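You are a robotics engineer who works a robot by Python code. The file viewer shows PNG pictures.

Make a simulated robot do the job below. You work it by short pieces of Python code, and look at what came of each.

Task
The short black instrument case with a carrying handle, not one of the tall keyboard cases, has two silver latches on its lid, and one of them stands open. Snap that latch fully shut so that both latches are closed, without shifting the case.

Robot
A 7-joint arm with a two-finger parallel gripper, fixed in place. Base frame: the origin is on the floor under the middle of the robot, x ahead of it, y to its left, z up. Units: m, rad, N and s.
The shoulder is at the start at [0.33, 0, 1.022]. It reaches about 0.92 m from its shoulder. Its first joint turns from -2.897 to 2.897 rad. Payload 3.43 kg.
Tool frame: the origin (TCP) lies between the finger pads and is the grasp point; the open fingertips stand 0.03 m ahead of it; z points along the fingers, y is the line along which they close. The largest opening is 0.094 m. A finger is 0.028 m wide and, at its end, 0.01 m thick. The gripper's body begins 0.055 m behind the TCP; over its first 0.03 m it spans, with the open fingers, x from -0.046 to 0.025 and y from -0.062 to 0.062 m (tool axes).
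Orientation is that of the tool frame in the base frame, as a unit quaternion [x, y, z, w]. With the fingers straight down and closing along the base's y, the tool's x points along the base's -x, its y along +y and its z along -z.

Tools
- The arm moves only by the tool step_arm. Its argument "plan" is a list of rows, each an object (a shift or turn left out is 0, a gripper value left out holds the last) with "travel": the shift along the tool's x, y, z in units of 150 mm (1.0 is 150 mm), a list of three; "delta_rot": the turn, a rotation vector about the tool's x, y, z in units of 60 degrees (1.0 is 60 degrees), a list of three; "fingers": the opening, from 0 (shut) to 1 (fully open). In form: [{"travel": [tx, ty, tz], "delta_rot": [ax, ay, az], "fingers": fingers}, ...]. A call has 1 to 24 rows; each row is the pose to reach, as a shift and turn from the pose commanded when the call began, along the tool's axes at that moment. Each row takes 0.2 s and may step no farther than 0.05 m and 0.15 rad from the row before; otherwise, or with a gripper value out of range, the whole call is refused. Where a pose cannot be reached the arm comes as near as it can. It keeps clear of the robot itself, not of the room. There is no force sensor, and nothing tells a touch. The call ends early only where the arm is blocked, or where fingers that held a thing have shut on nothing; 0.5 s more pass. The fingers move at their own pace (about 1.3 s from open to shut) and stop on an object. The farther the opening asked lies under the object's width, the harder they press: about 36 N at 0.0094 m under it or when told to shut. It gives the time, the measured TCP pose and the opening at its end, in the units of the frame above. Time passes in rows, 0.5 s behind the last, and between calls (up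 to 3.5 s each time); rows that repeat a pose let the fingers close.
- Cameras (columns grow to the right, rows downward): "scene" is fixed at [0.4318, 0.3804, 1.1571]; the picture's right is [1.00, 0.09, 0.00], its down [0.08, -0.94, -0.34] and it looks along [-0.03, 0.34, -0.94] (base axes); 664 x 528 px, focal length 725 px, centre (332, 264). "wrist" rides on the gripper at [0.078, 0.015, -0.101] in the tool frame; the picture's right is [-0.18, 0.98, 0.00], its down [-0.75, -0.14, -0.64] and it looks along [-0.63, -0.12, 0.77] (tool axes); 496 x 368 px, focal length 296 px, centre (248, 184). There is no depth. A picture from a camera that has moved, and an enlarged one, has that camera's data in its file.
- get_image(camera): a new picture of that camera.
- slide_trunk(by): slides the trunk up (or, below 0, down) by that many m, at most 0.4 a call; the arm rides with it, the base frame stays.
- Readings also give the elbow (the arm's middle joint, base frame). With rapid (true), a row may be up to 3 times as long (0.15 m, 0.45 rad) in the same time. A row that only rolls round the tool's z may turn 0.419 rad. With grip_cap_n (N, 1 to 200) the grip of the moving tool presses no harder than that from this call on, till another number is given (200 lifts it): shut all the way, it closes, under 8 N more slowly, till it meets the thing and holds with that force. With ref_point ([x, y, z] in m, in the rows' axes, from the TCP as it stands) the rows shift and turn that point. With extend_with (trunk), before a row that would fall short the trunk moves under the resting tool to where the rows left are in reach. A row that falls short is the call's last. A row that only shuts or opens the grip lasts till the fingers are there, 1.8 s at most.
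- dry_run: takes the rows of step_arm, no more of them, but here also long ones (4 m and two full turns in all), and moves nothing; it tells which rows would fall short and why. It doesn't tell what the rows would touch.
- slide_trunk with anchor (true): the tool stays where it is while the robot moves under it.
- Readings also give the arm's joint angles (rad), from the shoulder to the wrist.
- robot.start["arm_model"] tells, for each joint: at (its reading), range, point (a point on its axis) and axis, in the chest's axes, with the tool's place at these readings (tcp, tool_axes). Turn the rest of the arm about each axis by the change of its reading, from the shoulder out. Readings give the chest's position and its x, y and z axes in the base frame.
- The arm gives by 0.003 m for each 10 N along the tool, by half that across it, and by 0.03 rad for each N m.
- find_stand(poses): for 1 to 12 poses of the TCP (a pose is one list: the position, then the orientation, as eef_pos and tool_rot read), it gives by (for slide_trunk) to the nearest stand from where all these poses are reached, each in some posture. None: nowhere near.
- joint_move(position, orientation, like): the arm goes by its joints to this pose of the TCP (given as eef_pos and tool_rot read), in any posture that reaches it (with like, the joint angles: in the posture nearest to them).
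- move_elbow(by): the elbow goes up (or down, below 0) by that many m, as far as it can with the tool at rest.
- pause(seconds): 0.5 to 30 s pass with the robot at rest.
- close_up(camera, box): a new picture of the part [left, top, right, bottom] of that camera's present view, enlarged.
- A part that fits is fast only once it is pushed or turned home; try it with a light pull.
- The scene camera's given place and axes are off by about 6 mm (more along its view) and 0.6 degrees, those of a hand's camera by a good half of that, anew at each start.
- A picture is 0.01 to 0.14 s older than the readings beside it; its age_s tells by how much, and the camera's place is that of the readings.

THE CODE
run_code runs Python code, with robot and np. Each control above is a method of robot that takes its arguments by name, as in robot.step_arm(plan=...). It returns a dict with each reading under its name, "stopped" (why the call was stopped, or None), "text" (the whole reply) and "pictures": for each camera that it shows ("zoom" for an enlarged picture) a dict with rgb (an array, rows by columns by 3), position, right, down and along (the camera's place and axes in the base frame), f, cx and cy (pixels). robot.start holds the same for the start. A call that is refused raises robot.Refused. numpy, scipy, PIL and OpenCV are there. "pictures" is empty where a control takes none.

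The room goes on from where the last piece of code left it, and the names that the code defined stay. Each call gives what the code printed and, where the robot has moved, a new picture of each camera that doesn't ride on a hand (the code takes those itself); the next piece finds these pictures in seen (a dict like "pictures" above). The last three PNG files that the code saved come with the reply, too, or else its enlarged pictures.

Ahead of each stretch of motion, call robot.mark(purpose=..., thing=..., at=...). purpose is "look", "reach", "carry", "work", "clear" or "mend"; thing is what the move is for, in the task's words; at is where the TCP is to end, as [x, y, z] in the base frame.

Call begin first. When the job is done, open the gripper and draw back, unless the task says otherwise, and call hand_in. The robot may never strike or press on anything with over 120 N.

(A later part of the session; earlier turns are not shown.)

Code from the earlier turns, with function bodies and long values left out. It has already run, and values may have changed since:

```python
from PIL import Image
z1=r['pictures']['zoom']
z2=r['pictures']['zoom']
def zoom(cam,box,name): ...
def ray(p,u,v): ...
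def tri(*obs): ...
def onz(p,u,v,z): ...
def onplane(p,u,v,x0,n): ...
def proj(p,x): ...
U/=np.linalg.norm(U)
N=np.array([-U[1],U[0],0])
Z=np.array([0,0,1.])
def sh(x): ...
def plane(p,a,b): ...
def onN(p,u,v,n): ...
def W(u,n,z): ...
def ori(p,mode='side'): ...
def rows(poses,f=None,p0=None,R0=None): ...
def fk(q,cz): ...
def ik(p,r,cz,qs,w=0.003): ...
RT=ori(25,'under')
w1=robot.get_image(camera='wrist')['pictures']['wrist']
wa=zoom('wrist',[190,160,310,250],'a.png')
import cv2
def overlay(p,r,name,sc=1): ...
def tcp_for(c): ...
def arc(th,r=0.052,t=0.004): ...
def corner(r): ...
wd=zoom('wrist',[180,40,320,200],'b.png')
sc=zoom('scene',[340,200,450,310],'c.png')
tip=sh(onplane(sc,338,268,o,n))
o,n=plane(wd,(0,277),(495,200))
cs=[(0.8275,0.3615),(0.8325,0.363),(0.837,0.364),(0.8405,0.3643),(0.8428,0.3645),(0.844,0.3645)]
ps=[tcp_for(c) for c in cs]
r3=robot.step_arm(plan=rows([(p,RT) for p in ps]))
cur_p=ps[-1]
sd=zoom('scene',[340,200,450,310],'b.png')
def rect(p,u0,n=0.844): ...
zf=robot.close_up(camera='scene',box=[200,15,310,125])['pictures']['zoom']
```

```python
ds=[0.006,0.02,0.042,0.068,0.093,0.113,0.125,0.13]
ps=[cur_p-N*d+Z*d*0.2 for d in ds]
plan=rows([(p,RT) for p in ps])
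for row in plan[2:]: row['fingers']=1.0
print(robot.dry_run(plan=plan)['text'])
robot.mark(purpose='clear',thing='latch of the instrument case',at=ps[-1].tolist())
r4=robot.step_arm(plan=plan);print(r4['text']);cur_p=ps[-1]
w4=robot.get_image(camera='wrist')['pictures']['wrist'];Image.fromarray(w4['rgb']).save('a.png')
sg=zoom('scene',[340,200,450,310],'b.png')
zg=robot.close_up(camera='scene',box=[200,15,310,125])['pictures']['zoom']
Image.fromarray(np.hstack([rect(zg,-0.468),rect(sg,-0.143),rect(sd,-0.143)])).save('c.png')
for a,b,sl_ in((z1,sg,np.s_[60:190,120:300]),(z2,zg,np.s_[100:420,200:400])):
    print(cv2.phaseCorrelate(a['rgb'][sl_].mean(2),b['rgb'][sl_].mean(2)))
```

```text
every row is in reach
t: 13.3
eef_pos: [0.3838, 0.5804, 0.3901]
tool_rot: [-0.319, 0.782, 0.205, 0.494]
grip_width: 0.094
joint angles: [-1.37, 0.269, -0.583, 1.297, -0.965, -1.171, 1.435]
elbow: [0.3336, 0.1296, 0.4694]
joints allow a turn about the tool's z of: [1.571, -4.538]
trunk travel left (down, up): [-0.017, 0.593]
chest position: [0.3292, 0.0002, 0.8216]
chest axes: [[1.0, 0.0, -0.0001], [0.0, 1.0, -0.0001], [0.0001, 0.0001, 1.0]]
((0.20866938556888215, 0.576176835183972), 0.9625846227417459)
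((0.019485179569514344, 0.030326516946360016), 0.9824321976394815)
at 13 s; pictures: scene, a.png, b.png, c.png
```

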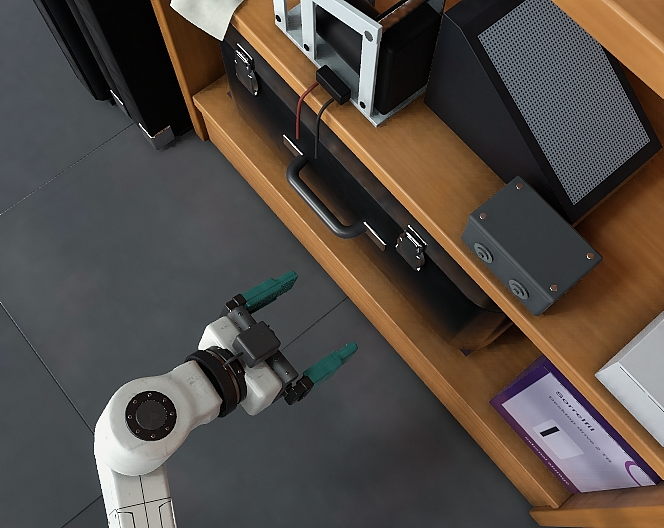

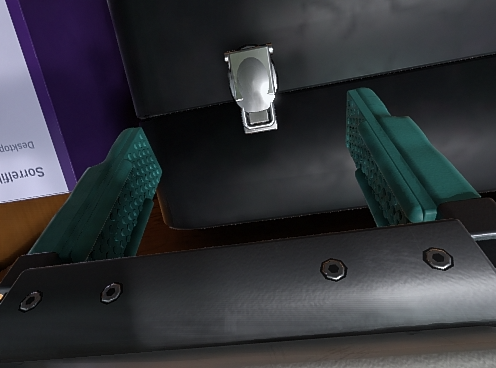

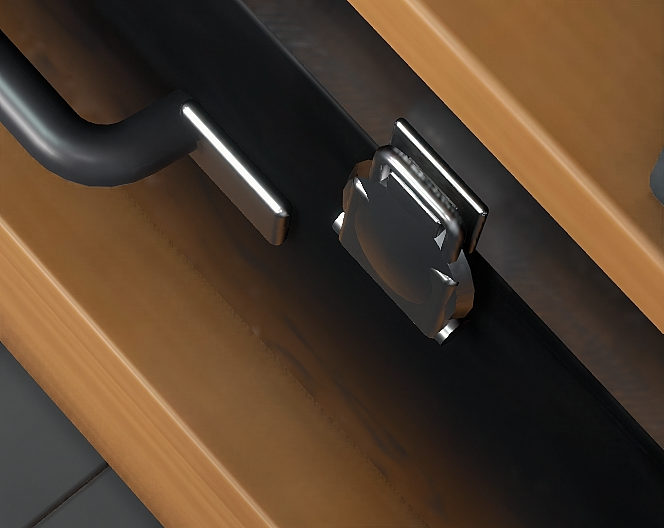

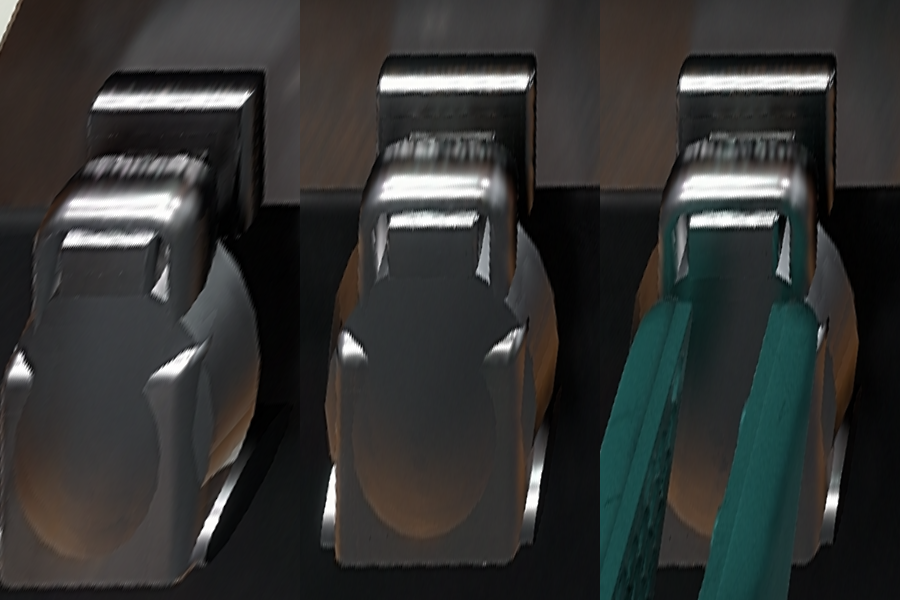

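Request:
hand_in()

```text
Handed in.
```

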